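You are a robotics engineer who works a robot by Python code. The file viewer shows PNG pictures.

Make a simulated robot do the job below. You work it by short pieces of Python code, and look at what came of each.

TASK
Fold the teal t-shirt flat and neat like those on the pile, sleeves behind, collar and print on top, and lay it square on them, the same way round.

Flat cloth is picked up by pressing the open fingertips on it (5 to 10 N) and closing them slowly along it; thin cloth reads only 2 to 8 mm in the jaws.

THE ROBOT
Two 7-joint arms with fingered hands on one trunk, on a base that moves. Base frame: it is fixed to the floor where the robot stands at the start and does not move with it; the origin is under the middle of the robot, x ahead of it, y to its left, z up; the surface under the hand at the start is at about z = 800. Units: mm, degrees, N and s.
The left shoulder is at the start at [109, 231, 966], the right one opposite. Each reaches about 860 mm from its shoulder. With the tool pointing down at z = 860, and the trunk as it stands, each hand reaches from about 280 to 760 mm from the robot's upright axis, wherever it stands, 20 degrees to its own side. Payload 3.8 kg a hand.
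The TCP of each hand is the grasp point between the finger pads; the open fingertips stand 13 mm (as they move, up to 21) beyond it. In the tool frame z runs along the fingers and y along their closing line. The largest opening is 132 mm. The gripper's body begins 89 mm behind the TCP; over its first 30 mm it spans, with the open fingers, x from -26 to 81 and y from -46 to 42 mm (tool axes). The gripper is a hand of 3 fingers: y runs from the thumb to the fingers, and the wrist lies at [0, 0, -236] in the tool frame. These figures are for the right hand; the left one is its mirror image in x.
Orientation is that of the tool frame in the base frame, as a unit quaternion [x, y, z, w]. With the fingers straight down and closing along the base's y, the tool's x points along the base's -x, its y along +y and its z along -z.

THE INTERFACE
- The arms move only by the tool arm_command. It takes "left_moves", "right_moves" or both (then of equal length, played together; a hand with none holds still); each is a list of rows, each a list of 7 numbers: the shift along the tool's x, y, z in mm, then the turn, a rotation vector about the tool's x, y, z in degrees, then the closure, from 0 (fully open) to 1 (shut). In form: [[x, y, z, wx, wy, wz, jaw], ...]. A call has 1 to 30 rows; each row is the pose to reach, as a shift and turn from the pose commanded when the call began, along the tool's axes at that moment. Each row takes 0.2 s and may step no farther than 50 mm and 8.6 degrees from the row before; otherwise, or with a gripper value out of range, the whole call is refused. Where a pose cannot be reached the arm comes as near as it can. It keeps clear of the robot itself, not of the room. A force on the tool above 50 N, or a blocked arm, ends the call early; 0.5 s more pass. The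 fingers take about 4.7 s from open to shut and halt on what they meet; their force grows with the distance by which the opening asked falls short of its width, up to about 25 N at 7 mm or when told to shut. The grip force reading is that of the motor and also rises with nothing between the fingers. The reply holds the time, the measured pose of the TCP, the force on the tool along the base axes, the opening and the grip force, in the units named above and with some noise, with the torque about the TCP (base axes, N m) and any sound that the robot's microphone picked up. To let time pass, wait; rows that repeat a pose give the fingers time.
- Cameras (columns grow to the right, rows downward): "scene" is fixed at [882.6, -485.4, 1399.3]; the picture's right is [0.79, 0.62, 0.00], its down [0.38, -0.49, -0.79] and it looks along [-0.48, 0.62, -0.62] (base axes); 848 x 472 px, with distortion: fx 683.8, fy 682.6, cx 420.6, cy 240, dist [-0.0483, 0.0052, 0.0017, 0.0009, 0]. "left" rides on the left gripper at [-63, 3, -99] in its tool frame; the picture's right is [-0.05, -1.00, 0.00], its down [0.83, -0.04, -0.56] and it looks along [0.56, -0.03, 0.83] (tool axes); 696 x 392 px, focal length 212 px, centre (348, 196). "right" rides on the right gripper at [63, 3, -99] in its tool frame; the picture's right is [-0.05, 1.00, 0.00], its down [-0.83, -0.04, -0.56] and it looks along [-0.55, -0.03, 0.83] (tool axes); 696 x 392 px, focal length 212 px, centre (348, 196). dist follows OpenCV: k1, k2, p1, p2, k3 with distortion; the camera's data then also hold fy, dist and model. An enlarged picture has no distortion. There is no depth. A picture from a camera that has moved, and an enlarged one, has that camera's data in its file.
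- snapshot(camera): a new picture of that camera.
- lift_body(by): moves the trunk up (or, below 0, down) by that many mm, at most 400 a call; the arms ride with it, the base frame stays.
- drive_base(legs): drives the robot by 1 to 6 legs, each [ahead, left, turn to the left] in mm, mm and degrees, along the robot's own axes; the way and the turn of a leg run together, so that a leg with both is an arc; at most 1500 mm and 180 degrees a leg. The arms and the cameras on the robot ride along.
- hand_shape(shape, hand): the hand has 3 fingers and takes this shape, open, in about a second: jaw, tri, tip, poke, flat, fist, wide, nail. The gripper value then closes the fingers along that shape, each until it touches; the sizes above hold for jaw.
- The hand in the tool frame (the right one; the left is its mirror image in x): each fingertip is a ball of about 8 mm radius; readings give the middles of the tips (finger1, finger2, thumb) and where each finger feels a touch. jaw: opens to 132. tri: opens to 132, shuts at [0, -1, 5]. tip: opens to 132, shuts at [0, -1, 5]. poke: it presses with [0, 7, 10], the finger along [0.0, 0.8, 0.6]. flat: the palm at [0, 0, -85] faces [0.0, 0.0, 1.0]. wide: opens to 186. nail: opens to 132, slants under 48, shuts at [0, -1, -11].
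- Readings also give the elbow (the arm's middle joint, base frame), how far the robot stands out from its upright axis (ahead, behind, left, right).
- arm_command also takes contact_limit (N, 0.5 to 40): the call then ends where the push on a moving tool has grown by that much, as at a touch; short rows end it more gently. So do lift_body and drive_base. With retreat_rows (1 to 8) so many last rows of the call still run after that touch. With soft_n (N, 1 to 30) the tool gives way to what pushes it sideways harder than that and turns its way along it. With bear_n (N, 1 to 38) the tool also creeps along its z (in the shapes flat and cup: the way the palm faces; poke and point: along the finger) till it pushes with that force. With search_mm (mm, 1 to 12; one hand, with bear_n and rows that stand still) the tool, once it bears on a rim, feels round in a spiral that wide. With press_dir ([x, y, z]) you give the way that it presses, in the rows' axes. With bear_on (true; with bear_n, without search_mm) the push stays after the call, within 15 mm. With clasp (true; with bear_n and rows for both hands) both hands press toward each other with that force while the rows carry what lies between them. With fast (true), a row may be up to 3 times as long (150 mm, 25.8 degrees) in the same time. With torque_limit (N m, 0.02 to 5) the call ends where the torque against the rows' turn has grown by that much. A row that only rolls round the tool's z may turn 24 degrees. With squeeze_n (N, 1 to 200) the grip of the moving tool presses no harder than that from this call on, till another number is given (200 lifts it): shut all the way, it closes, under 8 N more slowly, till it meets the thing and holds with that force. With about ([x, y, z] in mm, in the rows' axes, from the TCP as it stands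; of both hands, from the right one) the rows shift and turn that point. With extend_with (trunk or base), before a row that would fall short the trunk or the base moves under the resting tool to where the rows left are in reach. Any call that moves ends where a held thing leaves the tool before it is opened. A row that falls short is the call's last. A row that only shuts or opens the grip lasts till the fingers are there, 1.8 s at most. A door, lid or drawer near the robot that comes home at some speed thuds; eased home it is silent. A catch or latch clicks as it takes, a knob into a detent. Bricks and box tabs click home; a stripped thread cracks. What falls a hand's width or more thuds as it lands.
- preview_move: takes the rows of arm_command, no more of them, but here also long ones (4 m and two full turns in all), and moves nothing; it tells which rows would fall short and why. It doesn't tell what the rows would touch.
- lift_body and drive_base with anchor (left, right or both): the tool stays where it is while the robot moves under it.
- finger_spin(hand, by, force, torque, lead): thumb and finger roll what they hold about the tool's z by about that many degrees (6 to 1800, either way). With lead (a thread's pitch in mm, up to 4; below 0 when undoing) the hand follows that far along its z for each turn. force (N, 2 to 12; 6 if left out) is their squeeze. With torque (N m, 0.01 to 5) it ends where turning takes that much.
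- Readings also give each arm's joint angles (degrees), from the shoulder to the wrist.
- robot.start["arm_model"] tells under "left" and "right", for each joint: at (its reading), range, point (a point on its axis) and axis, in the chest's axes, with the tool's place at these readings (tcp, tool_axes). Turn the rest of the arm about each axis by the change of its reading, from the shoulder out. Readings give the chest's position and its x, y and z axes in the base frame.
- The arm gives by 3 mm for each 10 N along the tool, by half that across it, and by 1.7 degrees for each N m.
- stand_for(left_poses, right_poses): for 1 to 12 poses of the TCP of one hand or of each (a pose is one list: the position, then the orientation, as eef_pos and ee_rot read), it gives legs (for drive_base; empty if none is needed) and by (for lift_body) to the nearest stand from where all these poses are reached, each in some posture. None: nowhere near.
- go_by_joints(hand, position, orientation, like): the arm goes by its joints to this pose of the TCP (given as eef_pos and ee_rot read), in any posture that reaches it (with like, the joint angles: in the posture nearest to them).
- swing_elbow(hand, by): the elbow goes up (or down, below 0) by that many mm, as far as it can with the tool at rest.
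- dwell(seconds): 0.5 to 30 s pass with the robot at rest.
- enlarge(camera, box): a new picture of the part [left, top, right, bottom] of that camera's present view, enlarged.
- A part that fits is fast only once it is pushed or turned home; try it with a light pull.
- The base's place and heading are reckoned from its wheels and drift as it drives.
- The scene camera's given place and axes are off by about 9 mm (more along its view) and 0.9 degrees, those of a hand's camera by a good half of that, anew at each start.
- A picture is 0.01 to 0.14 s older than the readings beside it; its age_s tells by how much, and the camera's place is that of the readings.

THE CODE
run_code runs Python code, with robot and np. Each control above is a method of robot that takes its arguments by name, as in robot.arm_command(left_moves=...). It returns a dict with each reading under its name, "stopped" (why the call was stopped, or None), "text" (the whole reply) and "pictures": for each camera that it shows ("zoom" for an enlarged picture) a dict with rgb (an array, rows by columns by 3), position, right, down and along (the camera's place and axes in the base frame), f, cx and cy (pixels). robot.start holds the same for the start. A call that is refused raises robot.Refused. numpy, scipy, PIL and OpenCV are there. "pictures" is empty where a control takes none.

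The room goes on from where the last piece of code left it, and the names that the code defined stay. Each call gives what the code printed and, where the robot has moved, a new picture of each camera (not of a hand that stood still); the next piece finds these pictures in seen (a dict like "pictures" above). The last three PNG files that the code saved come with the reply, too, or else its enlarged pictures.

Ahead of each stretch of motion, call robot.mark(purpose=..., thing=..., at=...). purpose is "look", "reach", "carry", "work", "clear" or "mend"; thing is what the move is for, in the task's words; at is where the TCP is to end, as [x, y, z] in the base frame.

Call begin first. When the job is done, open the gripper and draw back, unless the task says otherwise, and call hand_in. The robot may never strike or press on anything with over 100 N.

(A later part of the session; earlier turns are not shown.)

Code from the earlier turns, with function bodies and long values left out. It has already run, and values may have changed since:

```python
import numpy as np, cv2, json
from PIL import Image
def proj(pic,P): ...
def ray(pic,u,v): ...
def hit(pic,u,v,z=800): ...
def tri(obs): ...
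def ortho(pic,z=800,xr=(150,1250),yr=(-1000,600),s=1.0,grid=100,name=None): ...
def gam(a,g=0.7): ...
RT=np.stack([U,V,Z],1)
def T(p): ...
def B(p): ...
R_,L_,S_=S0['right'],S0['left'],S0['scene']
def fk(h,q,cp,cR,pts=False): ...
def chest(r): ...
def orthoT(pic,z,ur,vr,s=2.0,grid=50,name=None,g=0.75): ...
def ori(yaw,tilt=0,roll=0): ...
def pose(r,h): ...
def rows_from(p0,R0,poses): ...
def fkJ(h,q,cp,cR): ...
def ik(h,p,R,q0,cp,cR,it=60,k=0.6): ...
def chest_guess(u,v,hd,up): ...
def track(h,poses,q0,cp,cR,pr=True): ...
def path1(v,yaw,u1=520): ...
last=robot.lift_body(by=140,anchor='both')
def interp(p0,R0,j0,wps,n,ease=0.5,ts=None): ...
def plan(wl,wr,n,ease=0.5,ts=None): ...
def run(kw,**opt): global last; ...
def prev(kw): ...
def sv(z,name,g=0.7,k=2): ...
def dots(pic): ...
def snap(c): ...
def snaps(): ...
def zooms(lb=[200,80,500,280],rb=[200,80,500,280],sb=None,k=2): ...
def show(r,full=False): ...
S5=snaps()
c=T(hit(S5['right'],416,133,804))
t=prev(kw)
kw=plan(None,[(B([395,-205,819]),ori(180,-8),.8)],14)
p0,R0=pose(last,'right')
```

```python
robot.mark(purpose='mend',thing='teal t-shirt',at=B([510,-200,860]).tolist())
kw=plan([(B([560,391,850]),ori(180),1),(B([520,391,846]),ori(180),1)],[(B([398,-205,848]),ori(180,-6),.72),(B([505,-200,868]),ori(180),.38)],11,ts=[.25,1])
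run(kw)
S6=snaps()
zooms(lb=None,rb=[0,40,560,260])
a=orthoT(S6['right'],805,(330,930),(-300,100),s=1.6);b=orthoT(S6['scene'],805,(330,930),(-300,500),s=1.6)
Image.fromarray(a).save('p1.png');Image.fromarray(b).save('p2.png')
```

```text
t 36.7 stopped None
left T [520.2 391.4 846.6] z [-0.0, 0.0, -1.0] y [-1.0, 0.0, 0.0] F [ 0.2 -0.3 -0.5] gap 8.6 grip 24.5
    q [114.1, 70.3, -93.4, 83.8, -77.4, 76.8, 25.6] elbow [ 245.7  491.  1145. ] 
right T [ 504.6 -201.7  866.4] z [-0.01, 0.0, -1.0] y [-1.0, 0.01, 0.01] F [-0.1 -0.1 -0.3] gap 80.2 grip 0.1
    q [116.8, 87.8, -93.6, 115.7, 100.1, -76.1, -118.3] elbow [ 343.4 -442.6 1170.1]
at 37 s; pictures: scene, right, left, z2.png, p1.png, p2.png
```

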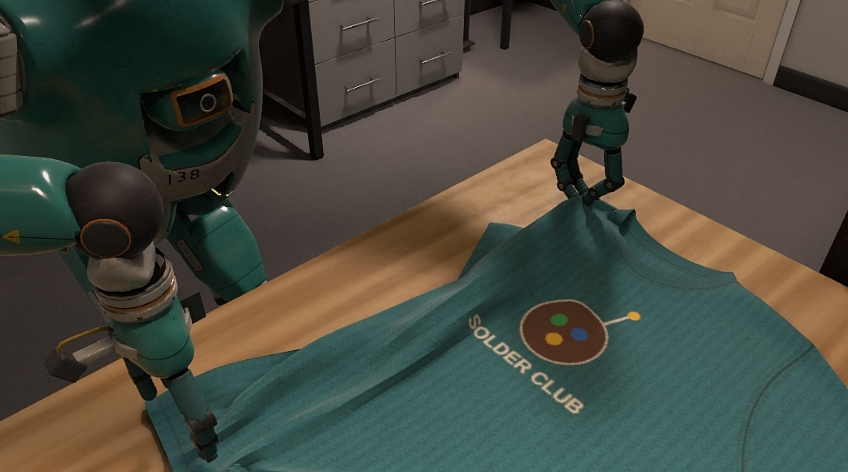

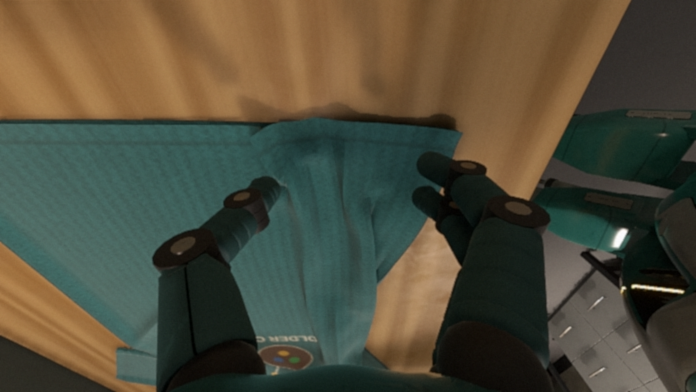

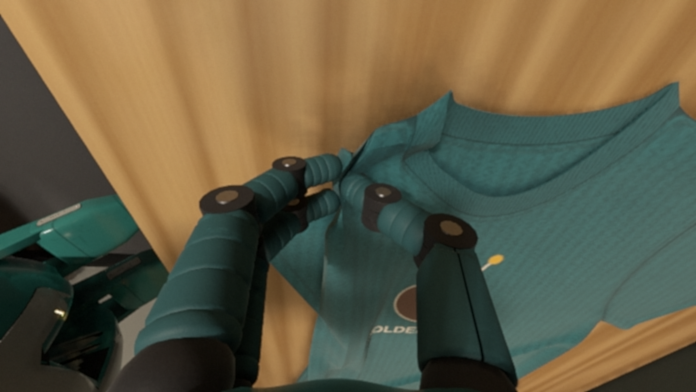

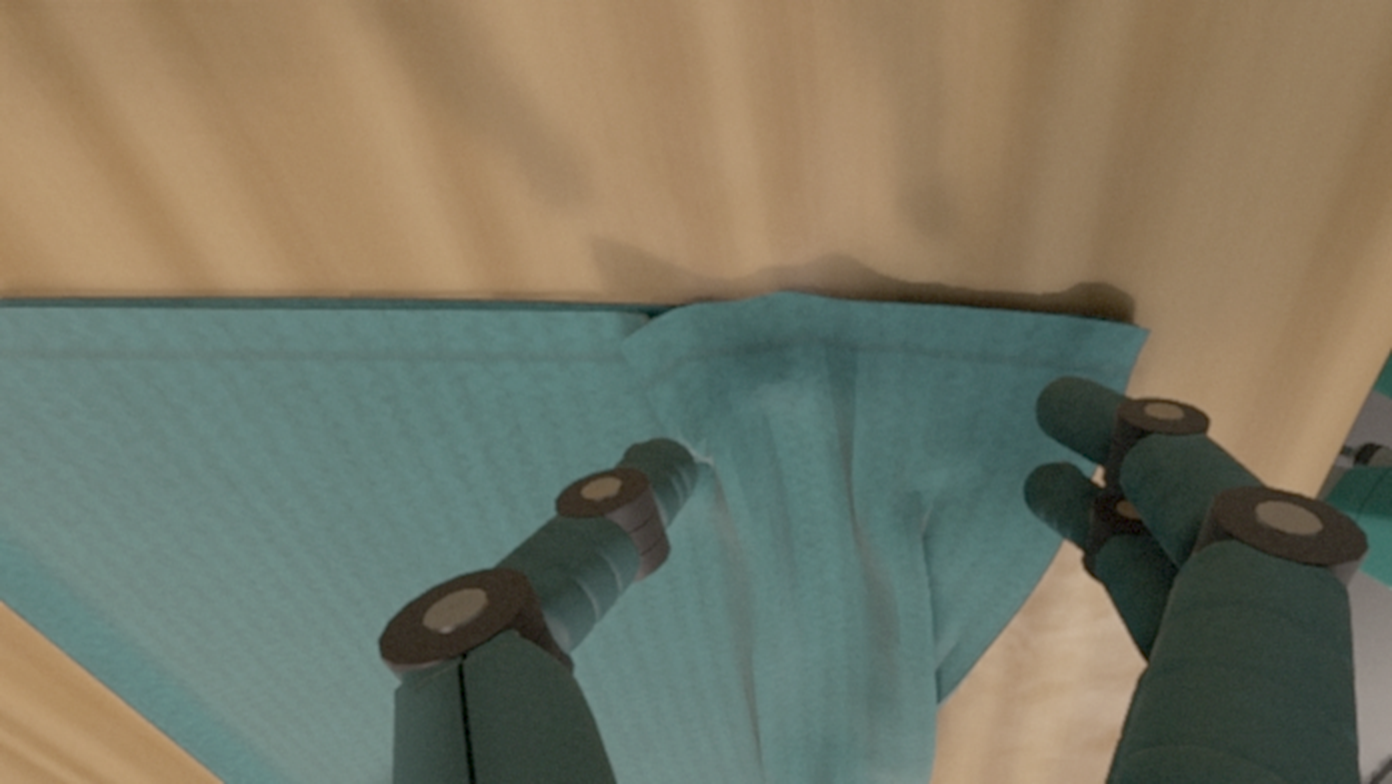

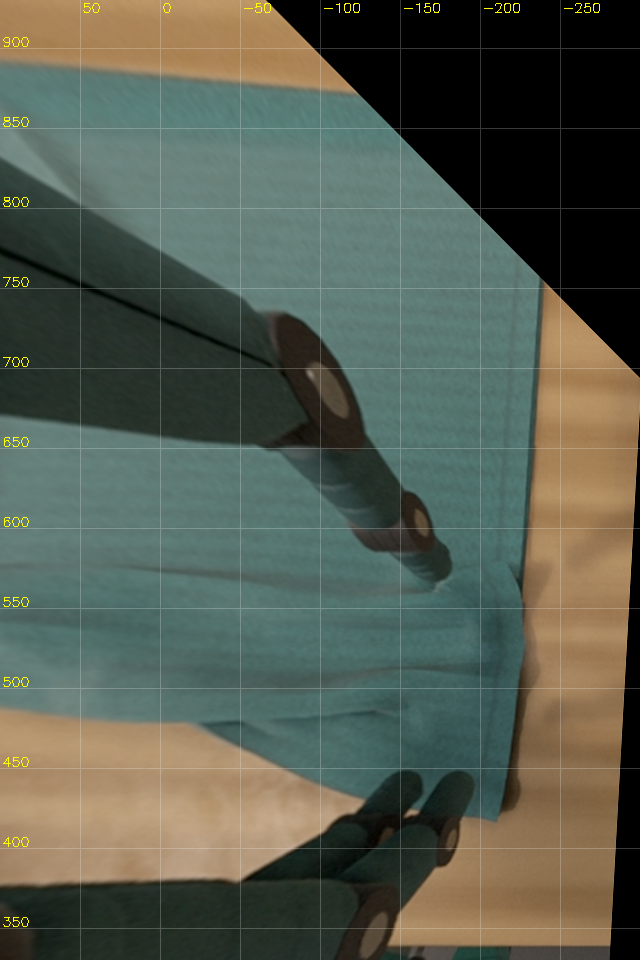

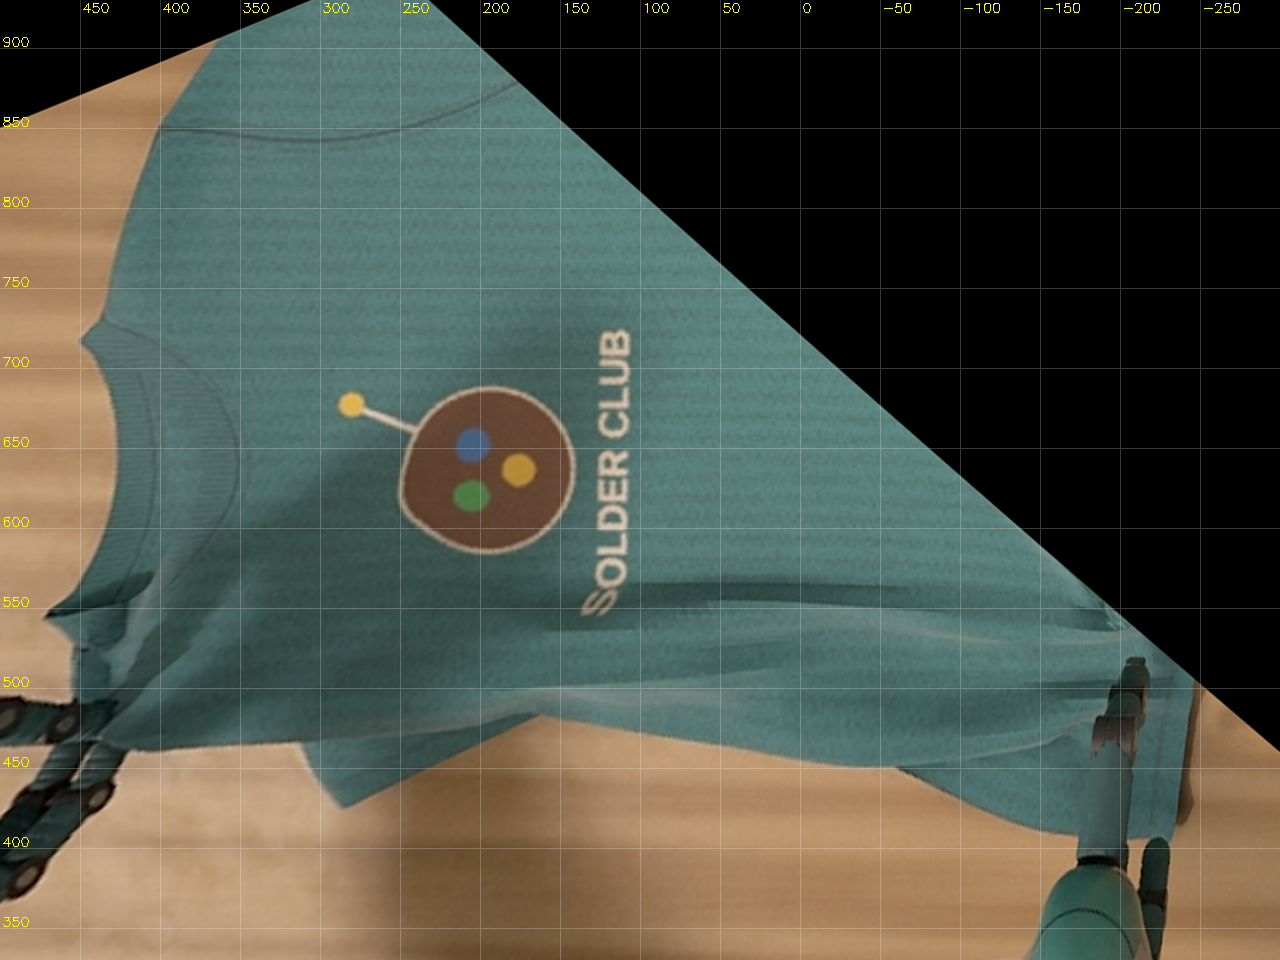

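```python
robot.mark(purpose='mend',thing='teal t-shirt',at=B([510,-198,816]).tolist())
kw=plan(None,[(B([510,-198,826]),ori(176),.42)],5)
run(kw)
run(dict(right_moves=[[0,0,0,0,0,0,.42]]*6),bear_n=7)
rows=[[0,0,0,0,0,0,float(j)] for j in np.linspace(.42,.76,8)[1:]]
run(dict(right_moves=rows),bear_n=7)
print(last['right_fingertips'])
zooms(lb=None,rb=[200,80,500,280],sb=[110,330,350,472])
```

```text
t 38.3 stopped None
left T [520.2 391.2 846.5] z [-0.0, 0.0, -1.0] y [-1.0, 0.0, 0.0] F [ 1.2 -0.2 -0.5] gap 8.6 grip 25.2
    q [113.7, 70.1, -93.4, 83.6, -77.4, 76.6, 25.5] elbow [ 245.7  490.9 1146. ] 
right T [ 509.9 -198.2  825.6] z [-0.0, 0.0, -1.0] y [-1.0, 0.06, 0.0] F [-0.   0.2 -0.1] gap 76.6 grip 0.0
    q [112.6, 84.9, -96.0, 114.6, 95.6, -70.6, -113.5] elbow [ 354.4 -435.6 1158.2] 
t 39.8 stopped None
left T [520.  391.5 846.4] z [-0.0, 0.0, -1.0] y [-1.0, 0.0, 0.0] F [ 1.1 -0.3 -0.6] gap 8.6 grip 25.6
    q [113.7, 70.1, -93.5, 83.6, -77.4, 76.6, 25.5] elbow [ 245.7  490.9 1146. ] 
right T [ 510.1 -197.3  816.2] z [-0.0, 0.0, -1.0] y [-1.0, 0.06, 0.0] F [-0.5 -0.7  7.2] gap 77.0 grip 0.1
    q [111.5, 84.2, -96.2, 114.0, 95.1, -69.6, -113.6] elbow [ 357.3 -434.5 1153.1] 
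t 44.6 stopped None
left T [520.1 391.4 847. ] z [-0.0, 0.0, -1.0] y [-1.0, 0.0, 0.0] F [ 0.5 -0.2 -0.5] gap 8.6 grip 24.6
    q [113.8, 70.1, -93.4, 83.6, -77.4, 76.7, 25.5] elbow [ 245.7  490.9 1146. ] 
right T [ 509.5 -197.8  813.7] z [0.0, 0.0, -1.0] y [-1.0, 0.06, -0.0] F [-0.  -0.4  2.6] gap 18.5 grip 5.4
    q [111.0, 84.3, -96.1, 114.4, 94.3, -69.3, -113.1] elbow [ 356.8 -434.1 1152.1] 
[[12.1, 11.2, 1.2], [-12.1, 11.0, 1.2], [-1.4, -8.6, -0.1]]
at 45 s; pictures: scene, right, z2.png, z3.png
```

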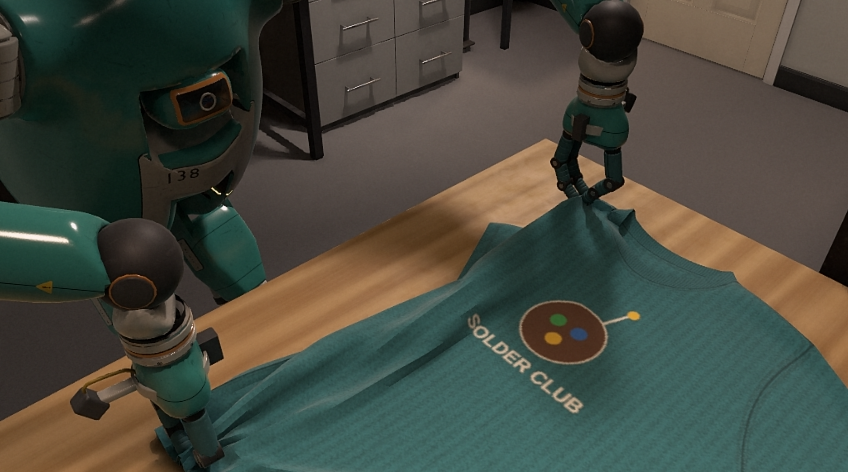

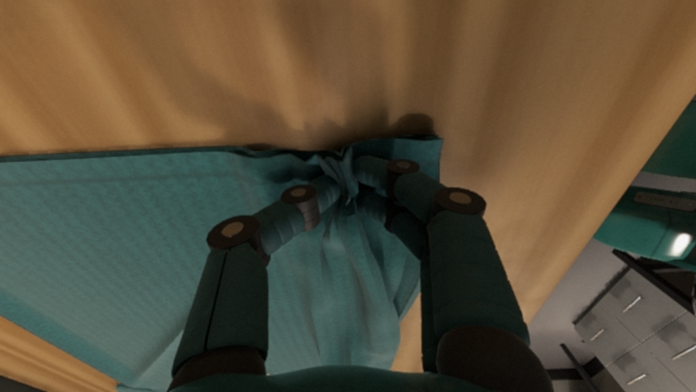

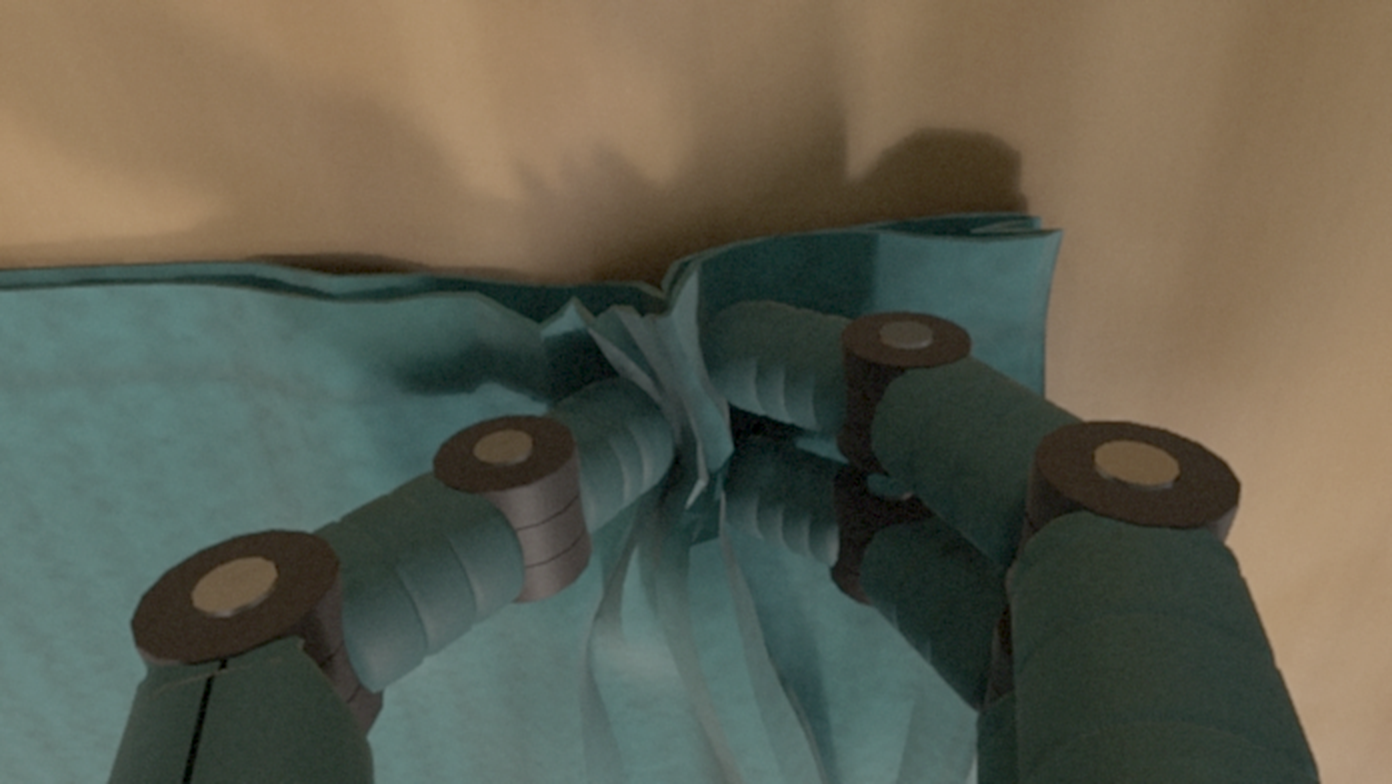

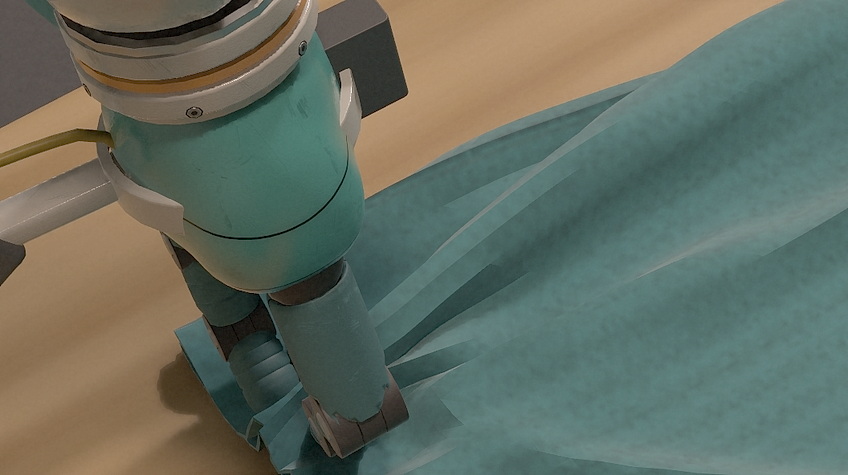

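```python
rows=[[0,0,0,0,0,0,float(j)] for j in (.88,1,1)]
run(dict(right_moves=rows),bear_n=7)
print(last['right_fingertips'])
robot.mark(purpose='work',thing='teal t-shirt',at=B([520,-205,940]).tolist())
kw=plan([(B([525,394,940]),ori(180,4),1)],[(B([520,-205,940]),ori(180,4),1)],10)
run(kw)
zooms(lb=None,rb=[200,60,500,260])
```

```text
t 47.2 stopped None
left T [520.  391.5 846.8] z [-0.0, 0.0, -1.0] y [-1.0, 0.0, 0.0] F [ 0.6 -0.4 -0.6] gap 8.6 grip 25.0
    q [113.8, 70.1, -93.4, 83.6, -77.4, 76.6, 25.5] elbow [ 245.7  490.9 1146. ] 
right T [ 509.8 -196.8  816.7] z [0.0, 0.0, -1.0] y [-1.0, 0.06, -0.0] F [0.2 0.1 5.9] gap 0.1 grip 24.1
    q [111.3, 84.4, -95.9, 114.5, 94.5, -69.5, -113.1] elbow [ 356.  -434.3 1153.2] 
[[11.8, 5.9, 5.4], [-12.1, 7.2, 4.9], [0.0, -12.3, 4.4]]
t 49.7 stopped None
left T [525.5 394.3 939.8] z [0.07, 0.0, -1.0] y [-1.0, 0.0, -0.07] F [ 0.1 -0.5 -0.8] gap 8.6 grip 25.2
    q [121.1, 74.0, -89.1, 84.5, -75.9, 84.3, 25.2] elbow [ 228.8  495.  1180. ] 
right T [ 520.  -205.6  937.3] z [0.07, -0.01, -1.0] y [-1.0, 0.01, -0.07] F [ 0.1  0.5 -0.4] gap 0.0 grip 25.1
    q [120.8, 90.0, -86.7, 114.4, 102.2, -84.3, -119.3] elbow [ 331.2 -447.3 1187. ]
at 50 s; pictures: scene, right, left, z2.png
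```

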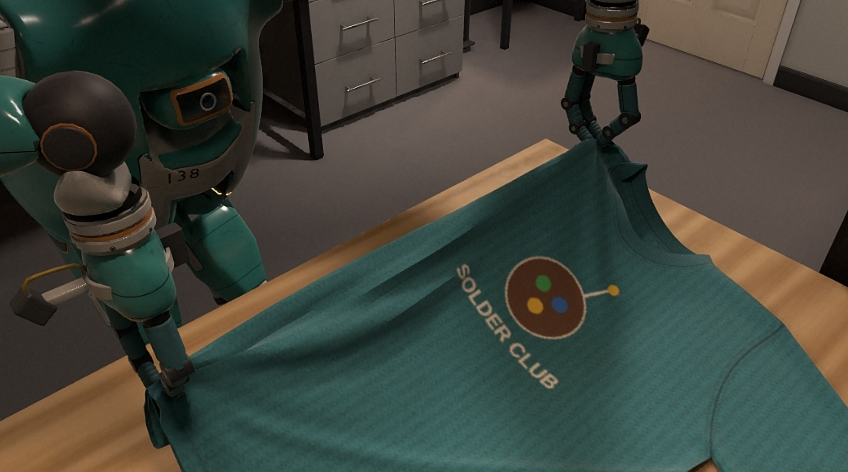

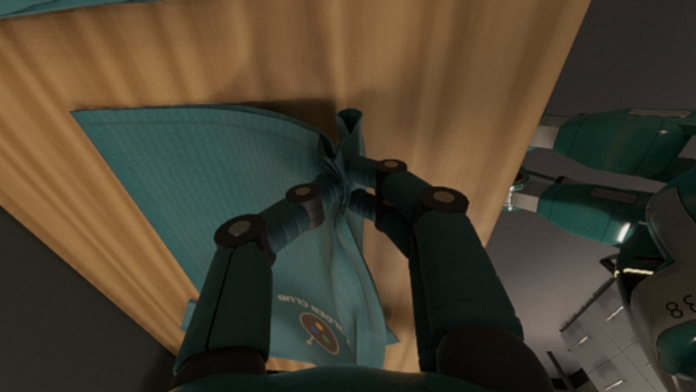

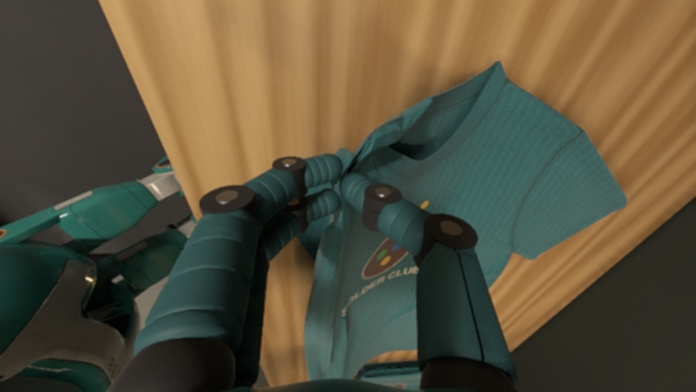

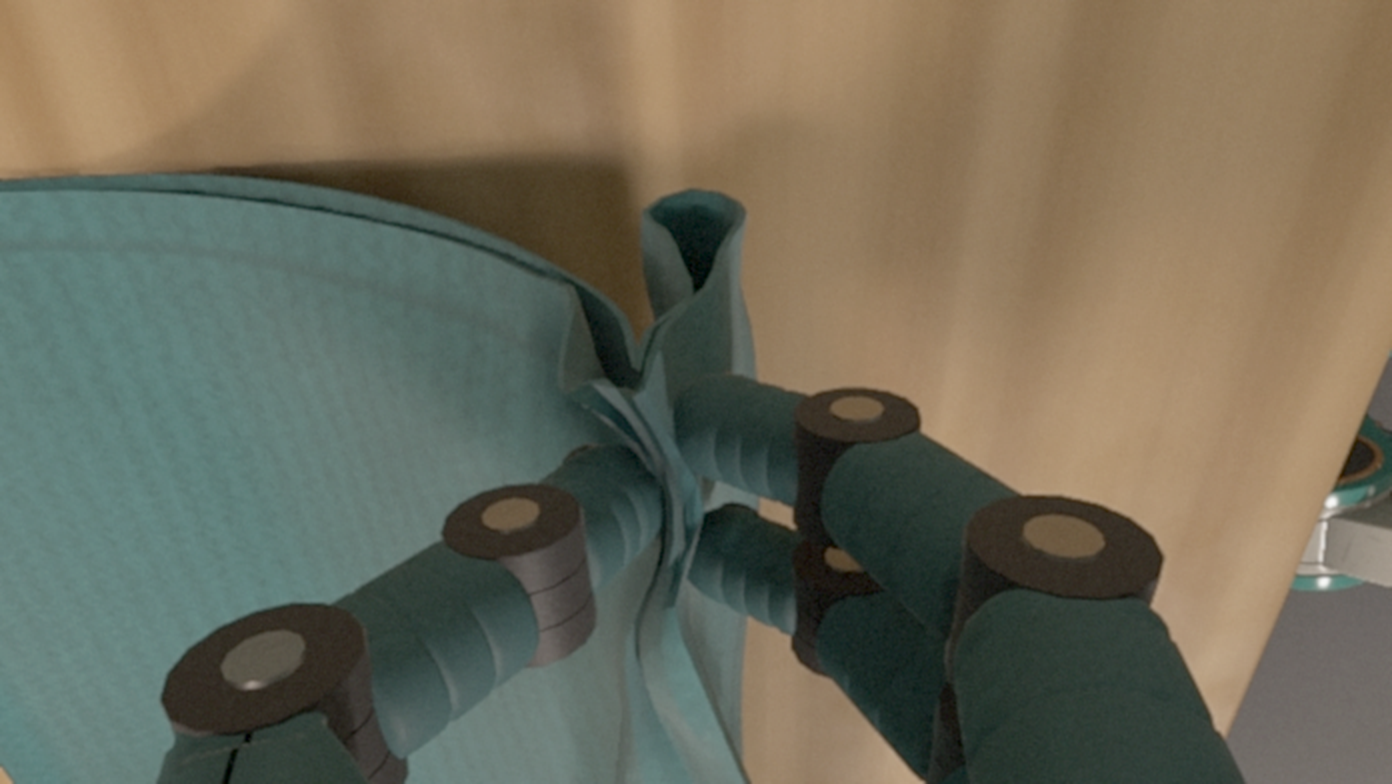

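```python
VL,VR=396,-208
def both(pts): return [(B([u,VL,z]),ori(180,t),1) for u,z,t in pts],[(B([u,VR,z]),ori(180,t),1) for u,z,t in pts]
full=[(530,1080,20),(525,1220,42),(490,1330,58),(570,1275,54),(680,1160,48),(785,1042,45),(650,910,35),(520,826,25)]
cp,cR=chest(last)
wl,wr=both(full)
track('left',wl,last['left_joint angles'],cp,cR); track('right',wr,last['right_joint angles'],cp,cR)
t=prev(dict(left_moves=rows_from(*pose(last,'left'),wl),right_moves=rows_from(*pose(last,'right'),wr)))
if 'would fall short' not in t:
    robot.mark(purpose='work',thing='teal t-shirt',at=B([490,VR,1330]).tolist())
    run(plan(*both(full[:3]),24,ease=.7))
```

```text
l [ 530.  396. 1080.] [128.  82. -77.  90. -80.  88.  28.] err 0 margin 27 elbow [ 188.  510. 1211.]
l [ 525.  396. 1220.] [131.  87. -62.  94. -87.  87.  30.] err 0 margin 28 elbow [ 155.  520. 1225.]
l [ 490.  396. 1330.] [134.  89. -49.  96. -92.  88.  31.] err 0 margin 27 elbow [ 135.  524. 1233.]
l [ 570.  396. 1275.] [130.  82. -56.  88. -96.  81.  28.] err 0 margin 34 elbow [ 177.  510. 1225.]
l [ 680.  396. 1160.] [123.  70. -66.  72. -98.  69.  23.] err 0 margin 46 elbow [ 243.  477. 1196.]
l [ 785.  396. 1042.] [118.  48. -72.  37. -93.  56.   6.] err 0 margin 35 elbow [ 324.  391. 1152.]
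l [650. 396. 910.] [ 105.   72.  -76.   85. -102.   55.   33.] err 0 margin 59 elbow [ 236.  503. 1122.]
l [520. 396. 826.] [  93.   84.  -76.  108. -106.   57.   43.] err 0 margin 36 elbow [ 169.  543. 1111.]
r [ 530. -208. 1080.] [ 127.   93.  -69.  115.  100.  -97. -118.] err 0 margin 18 elbow [ 310. -456. 1209.]
r [ 525. -208. 1220.] [ 138.   93.  -59.  116.   92. -104. -117.] err 0 margin 11 elbow [ 299. -451. 1235.]
r [ 490. -208. 1330.] [ 150.   89.  -54.  114.   85. -111. -119.] err 0 margin 4 elbow [ 293. -438. 1264.]
r [ 570. -208. 1275.] [ 139.   90.  -58.  111.   80. -100. -122.] err 0 margin 15 elbow [ 309. -441. 1240.]
r [ 680. -208. 1160.] [ 124.   86.  -66.  102.   73.  -83. -125.] err 0 margin 32 elbow [ 340. -431. 1205.]
r [ 785. -208. 1042.] [ 114.   76.  -74.   83.   68.  -66. -131.] err 0 margin 41 elbow [ 387. -393. 1164.]
r [ 650. -208.  910.] [ 101.   87.  -75.  114.   64.  -67. -110.] err 0 margin 30 elbow [ 343. -451. 1141.]
r [ 520. -208.  826.] [ 90.  92. -75. 134.  60. -69. -97.] err 0 margin 10 elbow [ 317. -475. 1125.]
every row is in reach
left fingertips at the last pose, as now bent (base frame): [[579.0, 307.0, 819.0], [575.0, 284.0, 819.0], [591.0, 293.0, 827.0]]
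right fingertips at the last pose, as now bent (base frame): [[468.0, -310.0, 818.0], [472.0, -286.0, 818.0], [486.0, -301.0, 827.0]]
t 55.7 stopped None
left T [ 489.6  396.6 1329.4] z [0.85, -0.0, -0.53] y [-0.53, 0.0, -0.85] F [-0.6 -0.8 -1.4] gap 8.2 grip 24.4
    q [149.7, 92.4, -70.4, 96.1, -86.9, 81.2, 30.5] elbow [ 109.8  521.6 1251. ] 
right T [ 489.7 -208.5 1329.9] z [0.85, 0.01, -0.53] y [-0.53, -0.0, -0.85] F [-0.1  0.8 -1.1] gap 0.5 grip 24.8
    q [158.7, 91.4, -65.3, 114.4, 87.2, -106.9, -118.9] elbow [ 275.9 -445.3 1270. ]
at 56 s; pictures: scene, right, left
```

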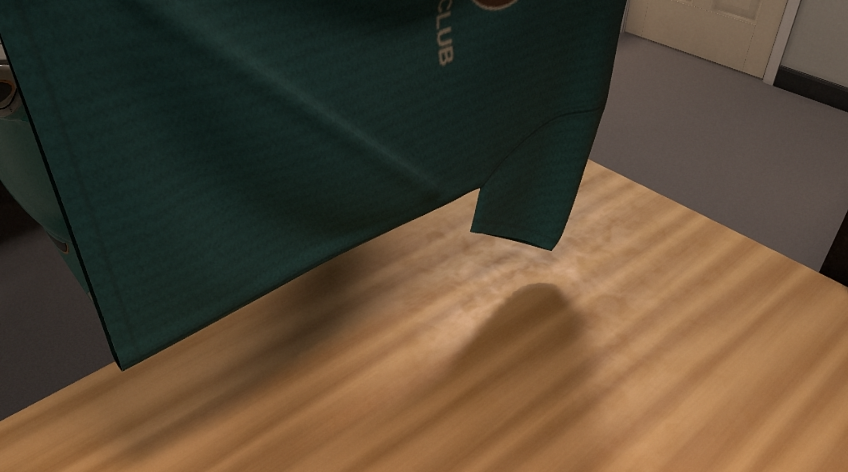

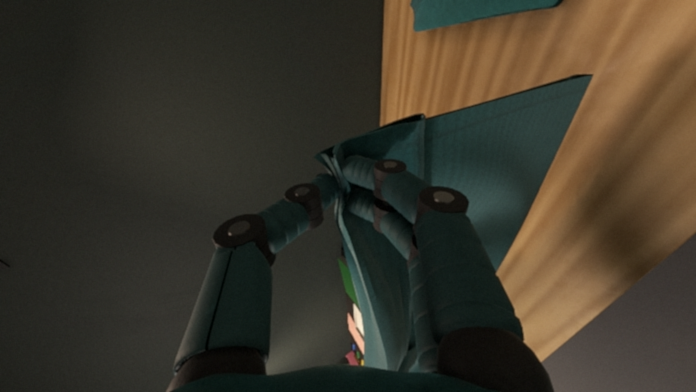

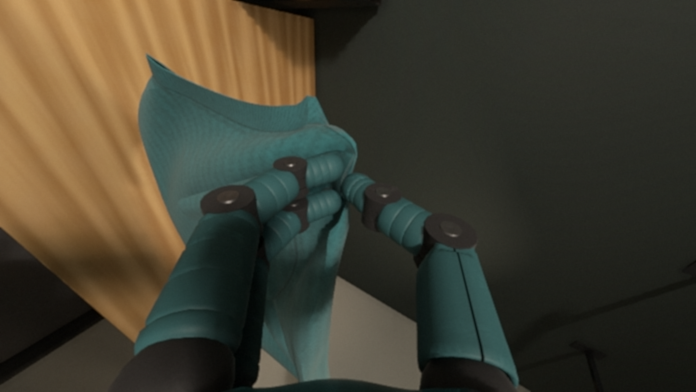

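```python
S7=snaps()
X,e=tri([(S7['scene'],122,370),(S7['right'],592,75)]);print('hem far corner',T(X),e)
def hitu(pic,u,v,uu):
    d=T(ray(pic,u,v));o=T(pic['position']);return o+d*(uu-o[0])/d[0]
for n,px in dict(tip=(553,250),cuff=(471,231),pit=(481,188),hem=(122,370),shoulder=(604,110),B=(445,65)).items(): print(n,hitu(S7['scene'],*px,490))
zooms(lb=[100,30,420,330],rb=[280,50,620,300])
Image.fromarray(gam(S7['scene']['rgb'],.5)).resize((1696,944),Image.LANCZOS).save('z3.png')
```

```text
hem far corner [ 502.5 -243.3  959.2] [array([11.5, -6.6]), array([ 5.8, -9.7])]
tip [490.  359.7 753. ]
cuff [490.  178.4 880.8]
pit [490.  191.6 939.5]
hem [ 490.  -251.9  946.5]
shoulder [490.  429.5 963.1]
B [ 490.   127.  1116.2]
at 56 s; pictures: z1.png, z2.png, z3.png
```

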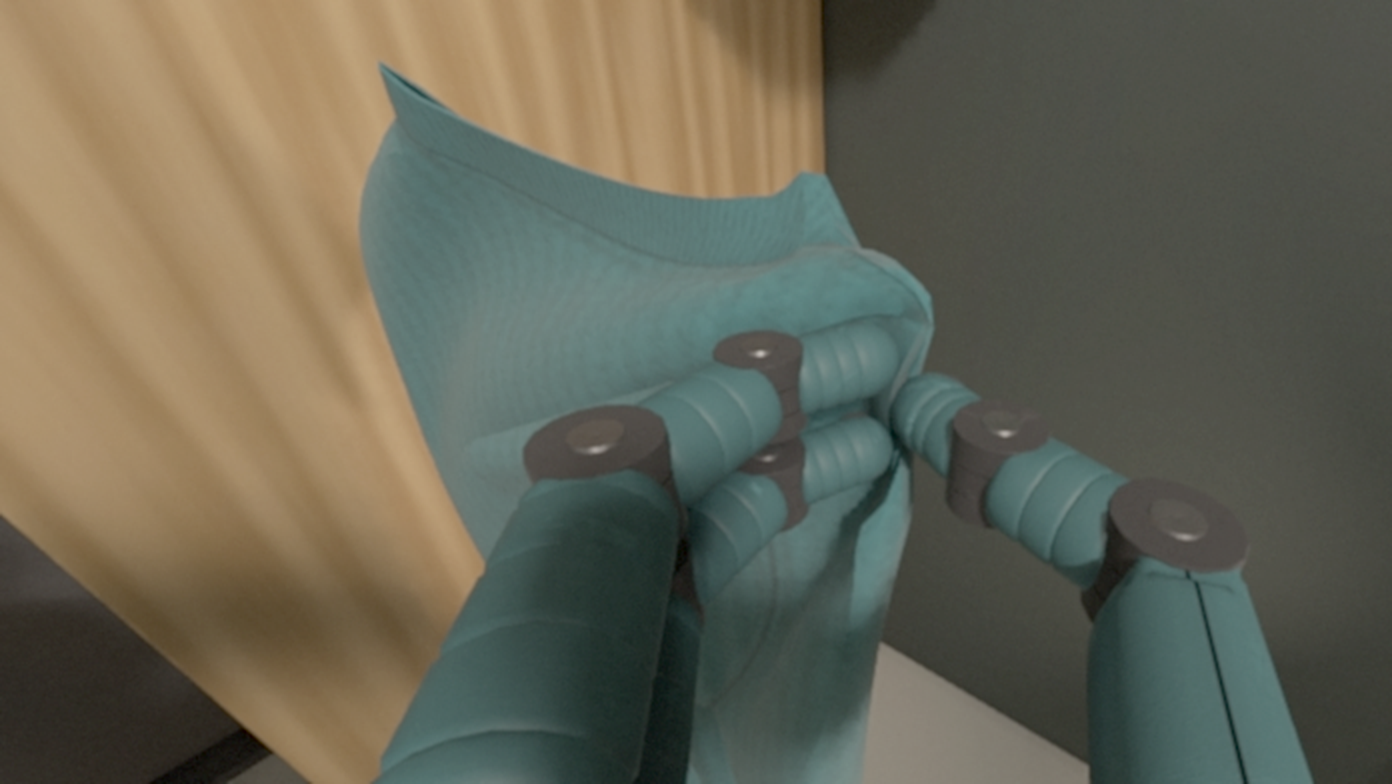

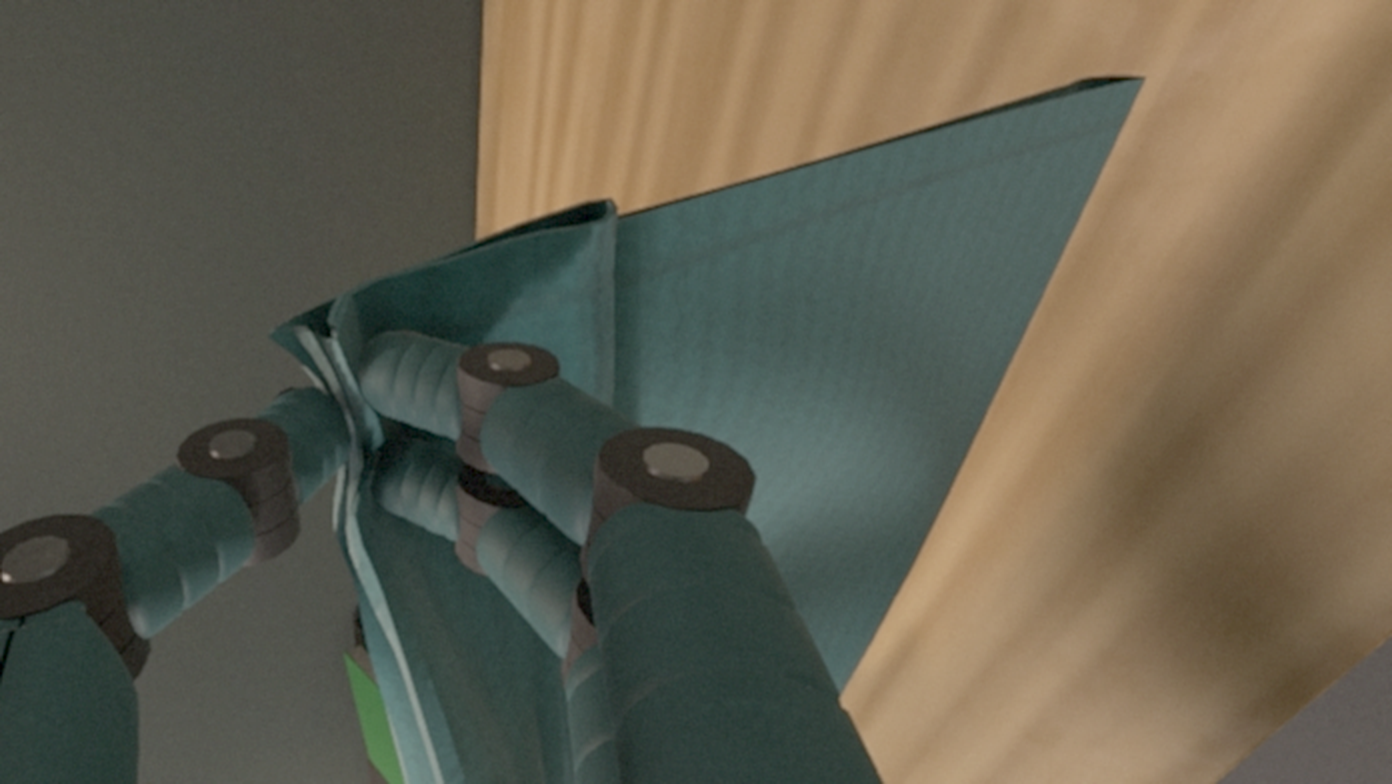

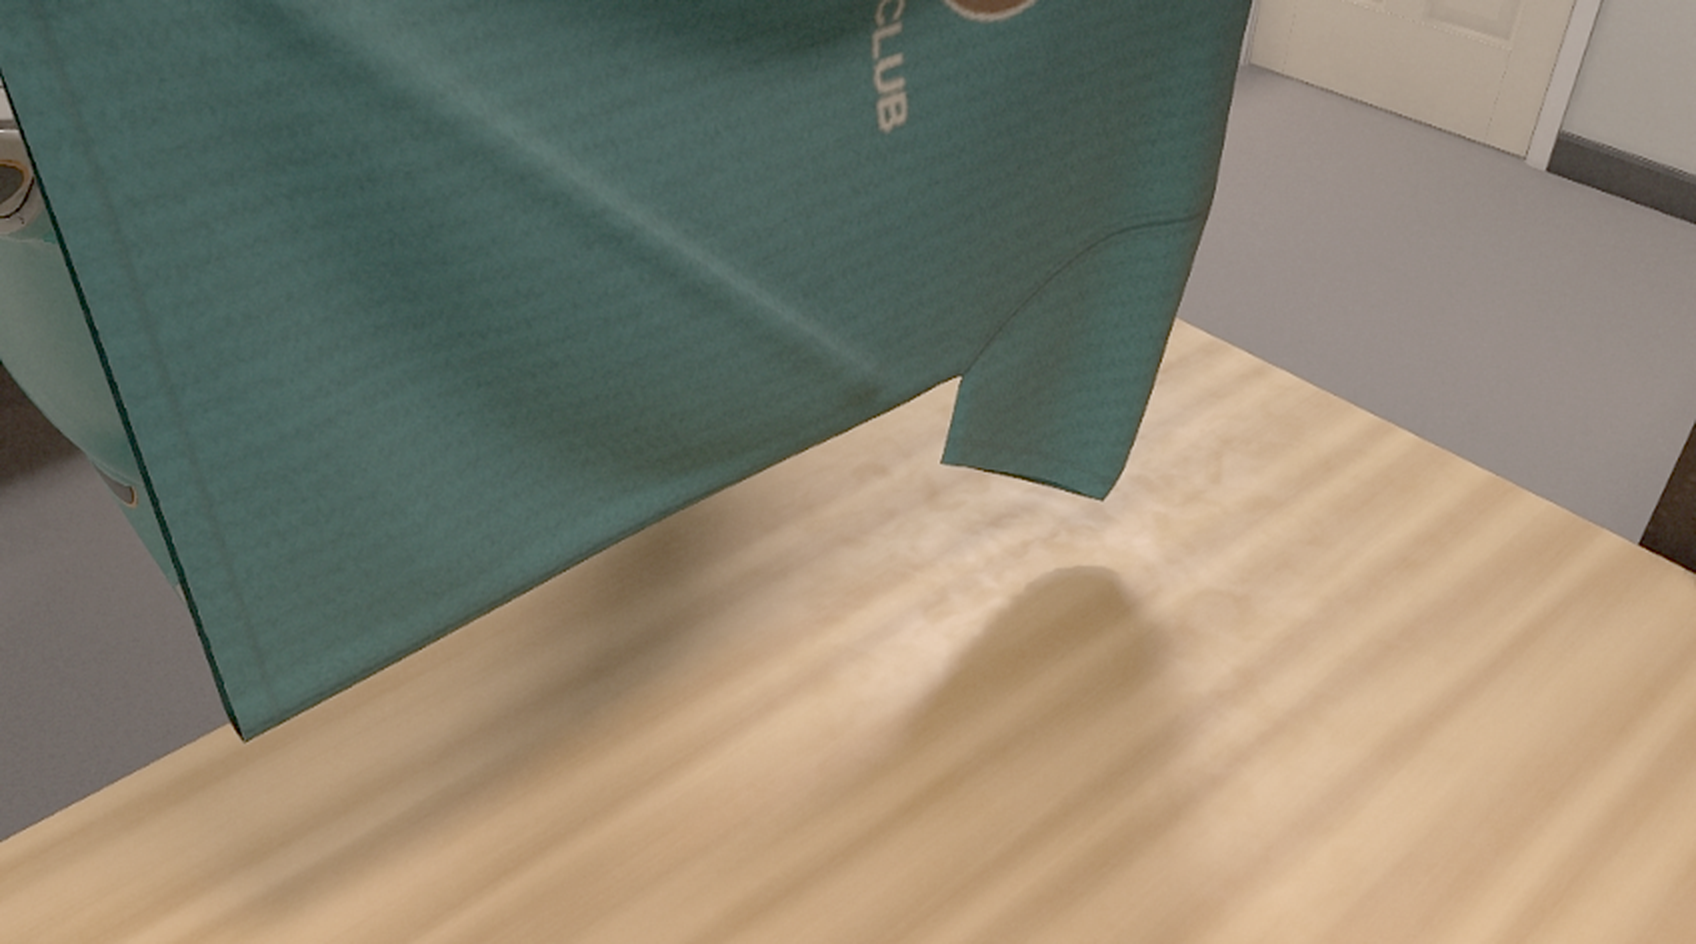

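```python
leg1=[(570,1302,58),(640,1250,58),(730,1162,58),(835,1062,60)]
kw=plan(*both(leg1),22,ease=.6)
t=prev(kw)
if 'would fall short' not in t:
    robot.mark(purpose='work',thing='teal t-shirt',at=B([835,VR,1062]).tolist())
    run(kw); S8=snaps()
    a=orthoT(S8['left'],803,(450,950),(0,520),s=1.5);b=orthoT(S8['right'],803,(450,950),(-330,300),s=1.5)
    Image.fromarray(np.hstack([a,b])).save('p1.png')
```

```text
every row is in reach
left fingertips at the last pose, as now bent (base frame): [[895.0, 250.0, 1055.0], [891.0, 226.0, 1055.0], [900.0, 237.0, 1069.0]]
right fingertips at the last pose, as now bent (base frame): [[781.0, -370.0, 1053.0], [786.0, -347.0, 1053.0], [791.0, -360.0, 1069.0]]
t 61.2 stopped None
left T [ 836.2  397.  1063.7] z [0.87, 0.01, -0.5] y [-0.5, -0.0, -0.87] F [-0.3 -0.4 -1.1] gap 8.2 grip 24.7
    q [118.3, 43.8, -75.7, 28.9, -88.9, 37.6, 2.2] elbow [ 336.1  370.4 1139.9] 
right T [ 834.1 -209.6 1060.8] z [0.87, -0.01, -0.5] y [-0.5, 0.0, -0.87] F [-0.3  0.9 -1. ] gap 0.5 grip 24.8
    q [116.4, 74.9, -81.8, 81.0, 54.0, -51.5, -120.0] elbow [ 390.3 -388.4 1165. ]
at 62 s; pictures: scene, right, left, p1.png
```

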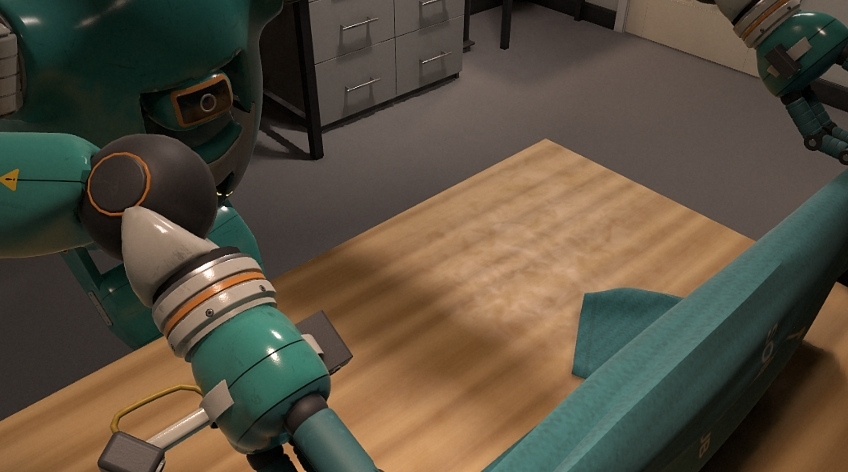

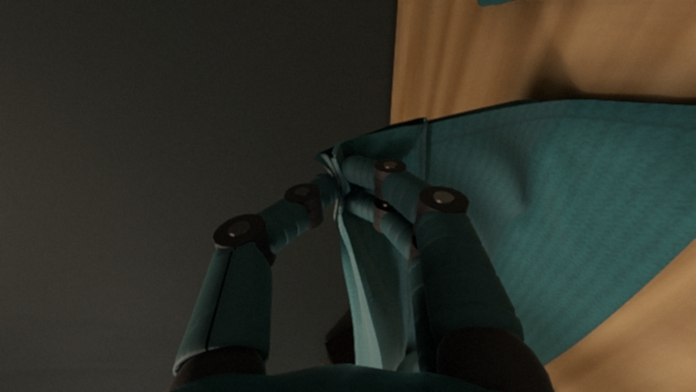

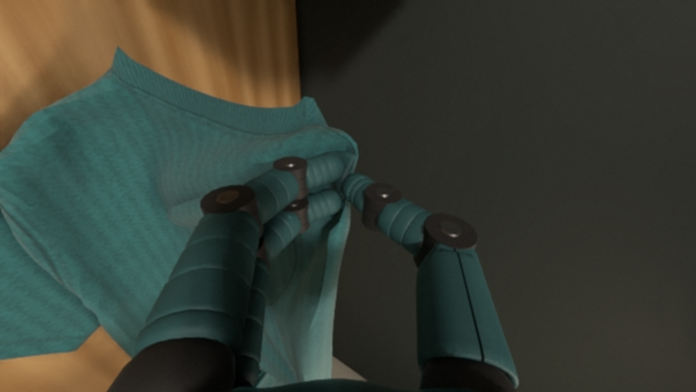

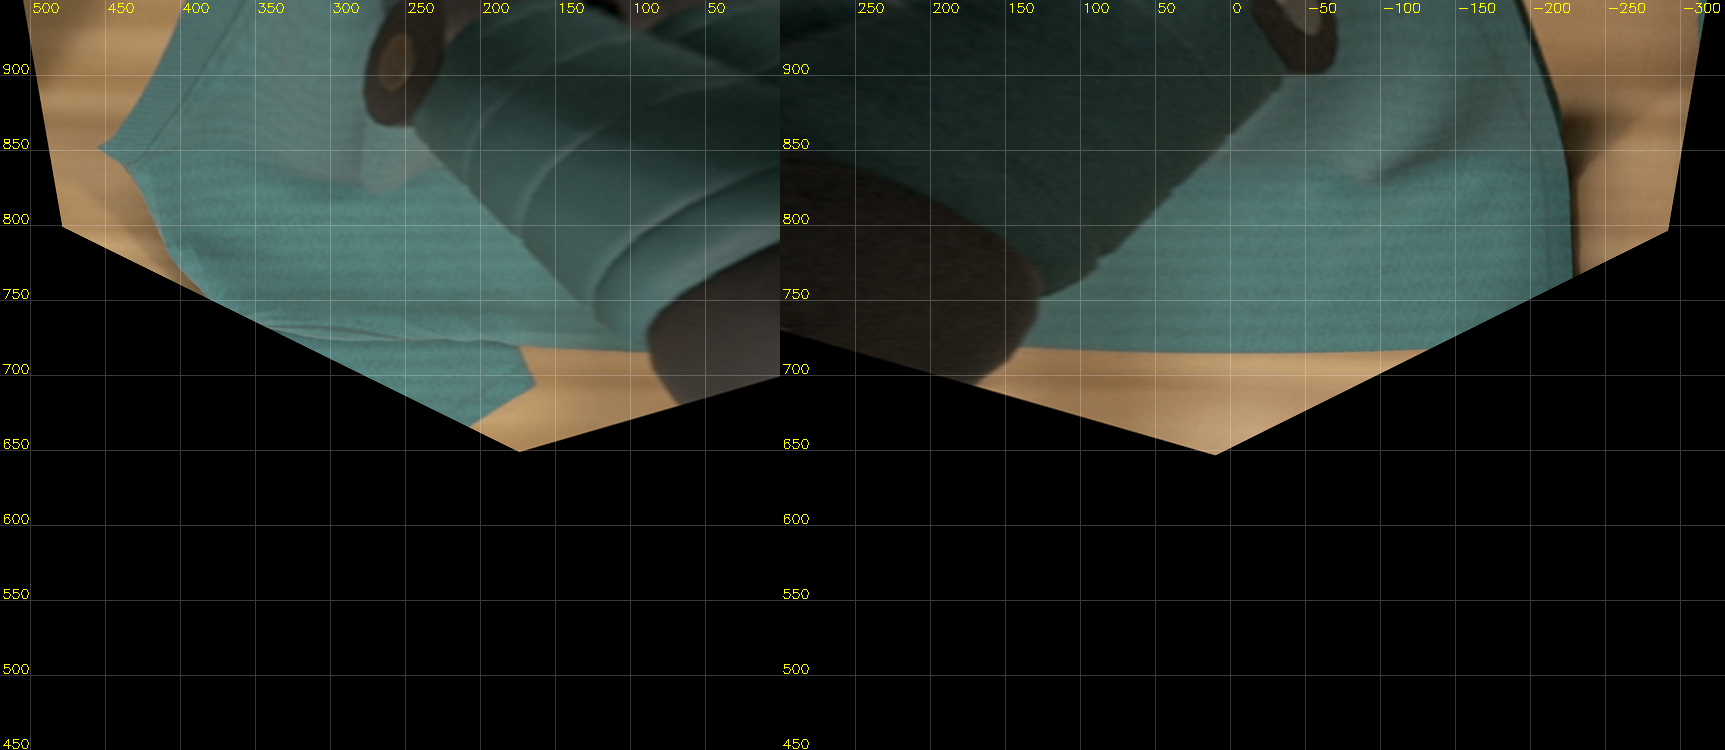

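```python
print('tip',T(hit(S8['scene'],584,293,803)),'cuff',T(hit(S8['scene'],572,375,803)))
print('orig tip',T(hit(S_,439,197.5,803)),'cuff',T(hit(S_,408.5,262,803)),'pit',T(hit(S_,442,273,803)))
zooms(lb=[0,130,200,380],rb=None,sb=[520,250,760,400])
```

```text
tip [609.6 269.2 803. ] cuff [686.2 149.5 803. ]
orig tip [327.5 275.4 803. ] cuff [413.3 140.3 803. ] pit [460.  158.9 803. ]
at 62 s; pictures: z1.png, z3.png
```

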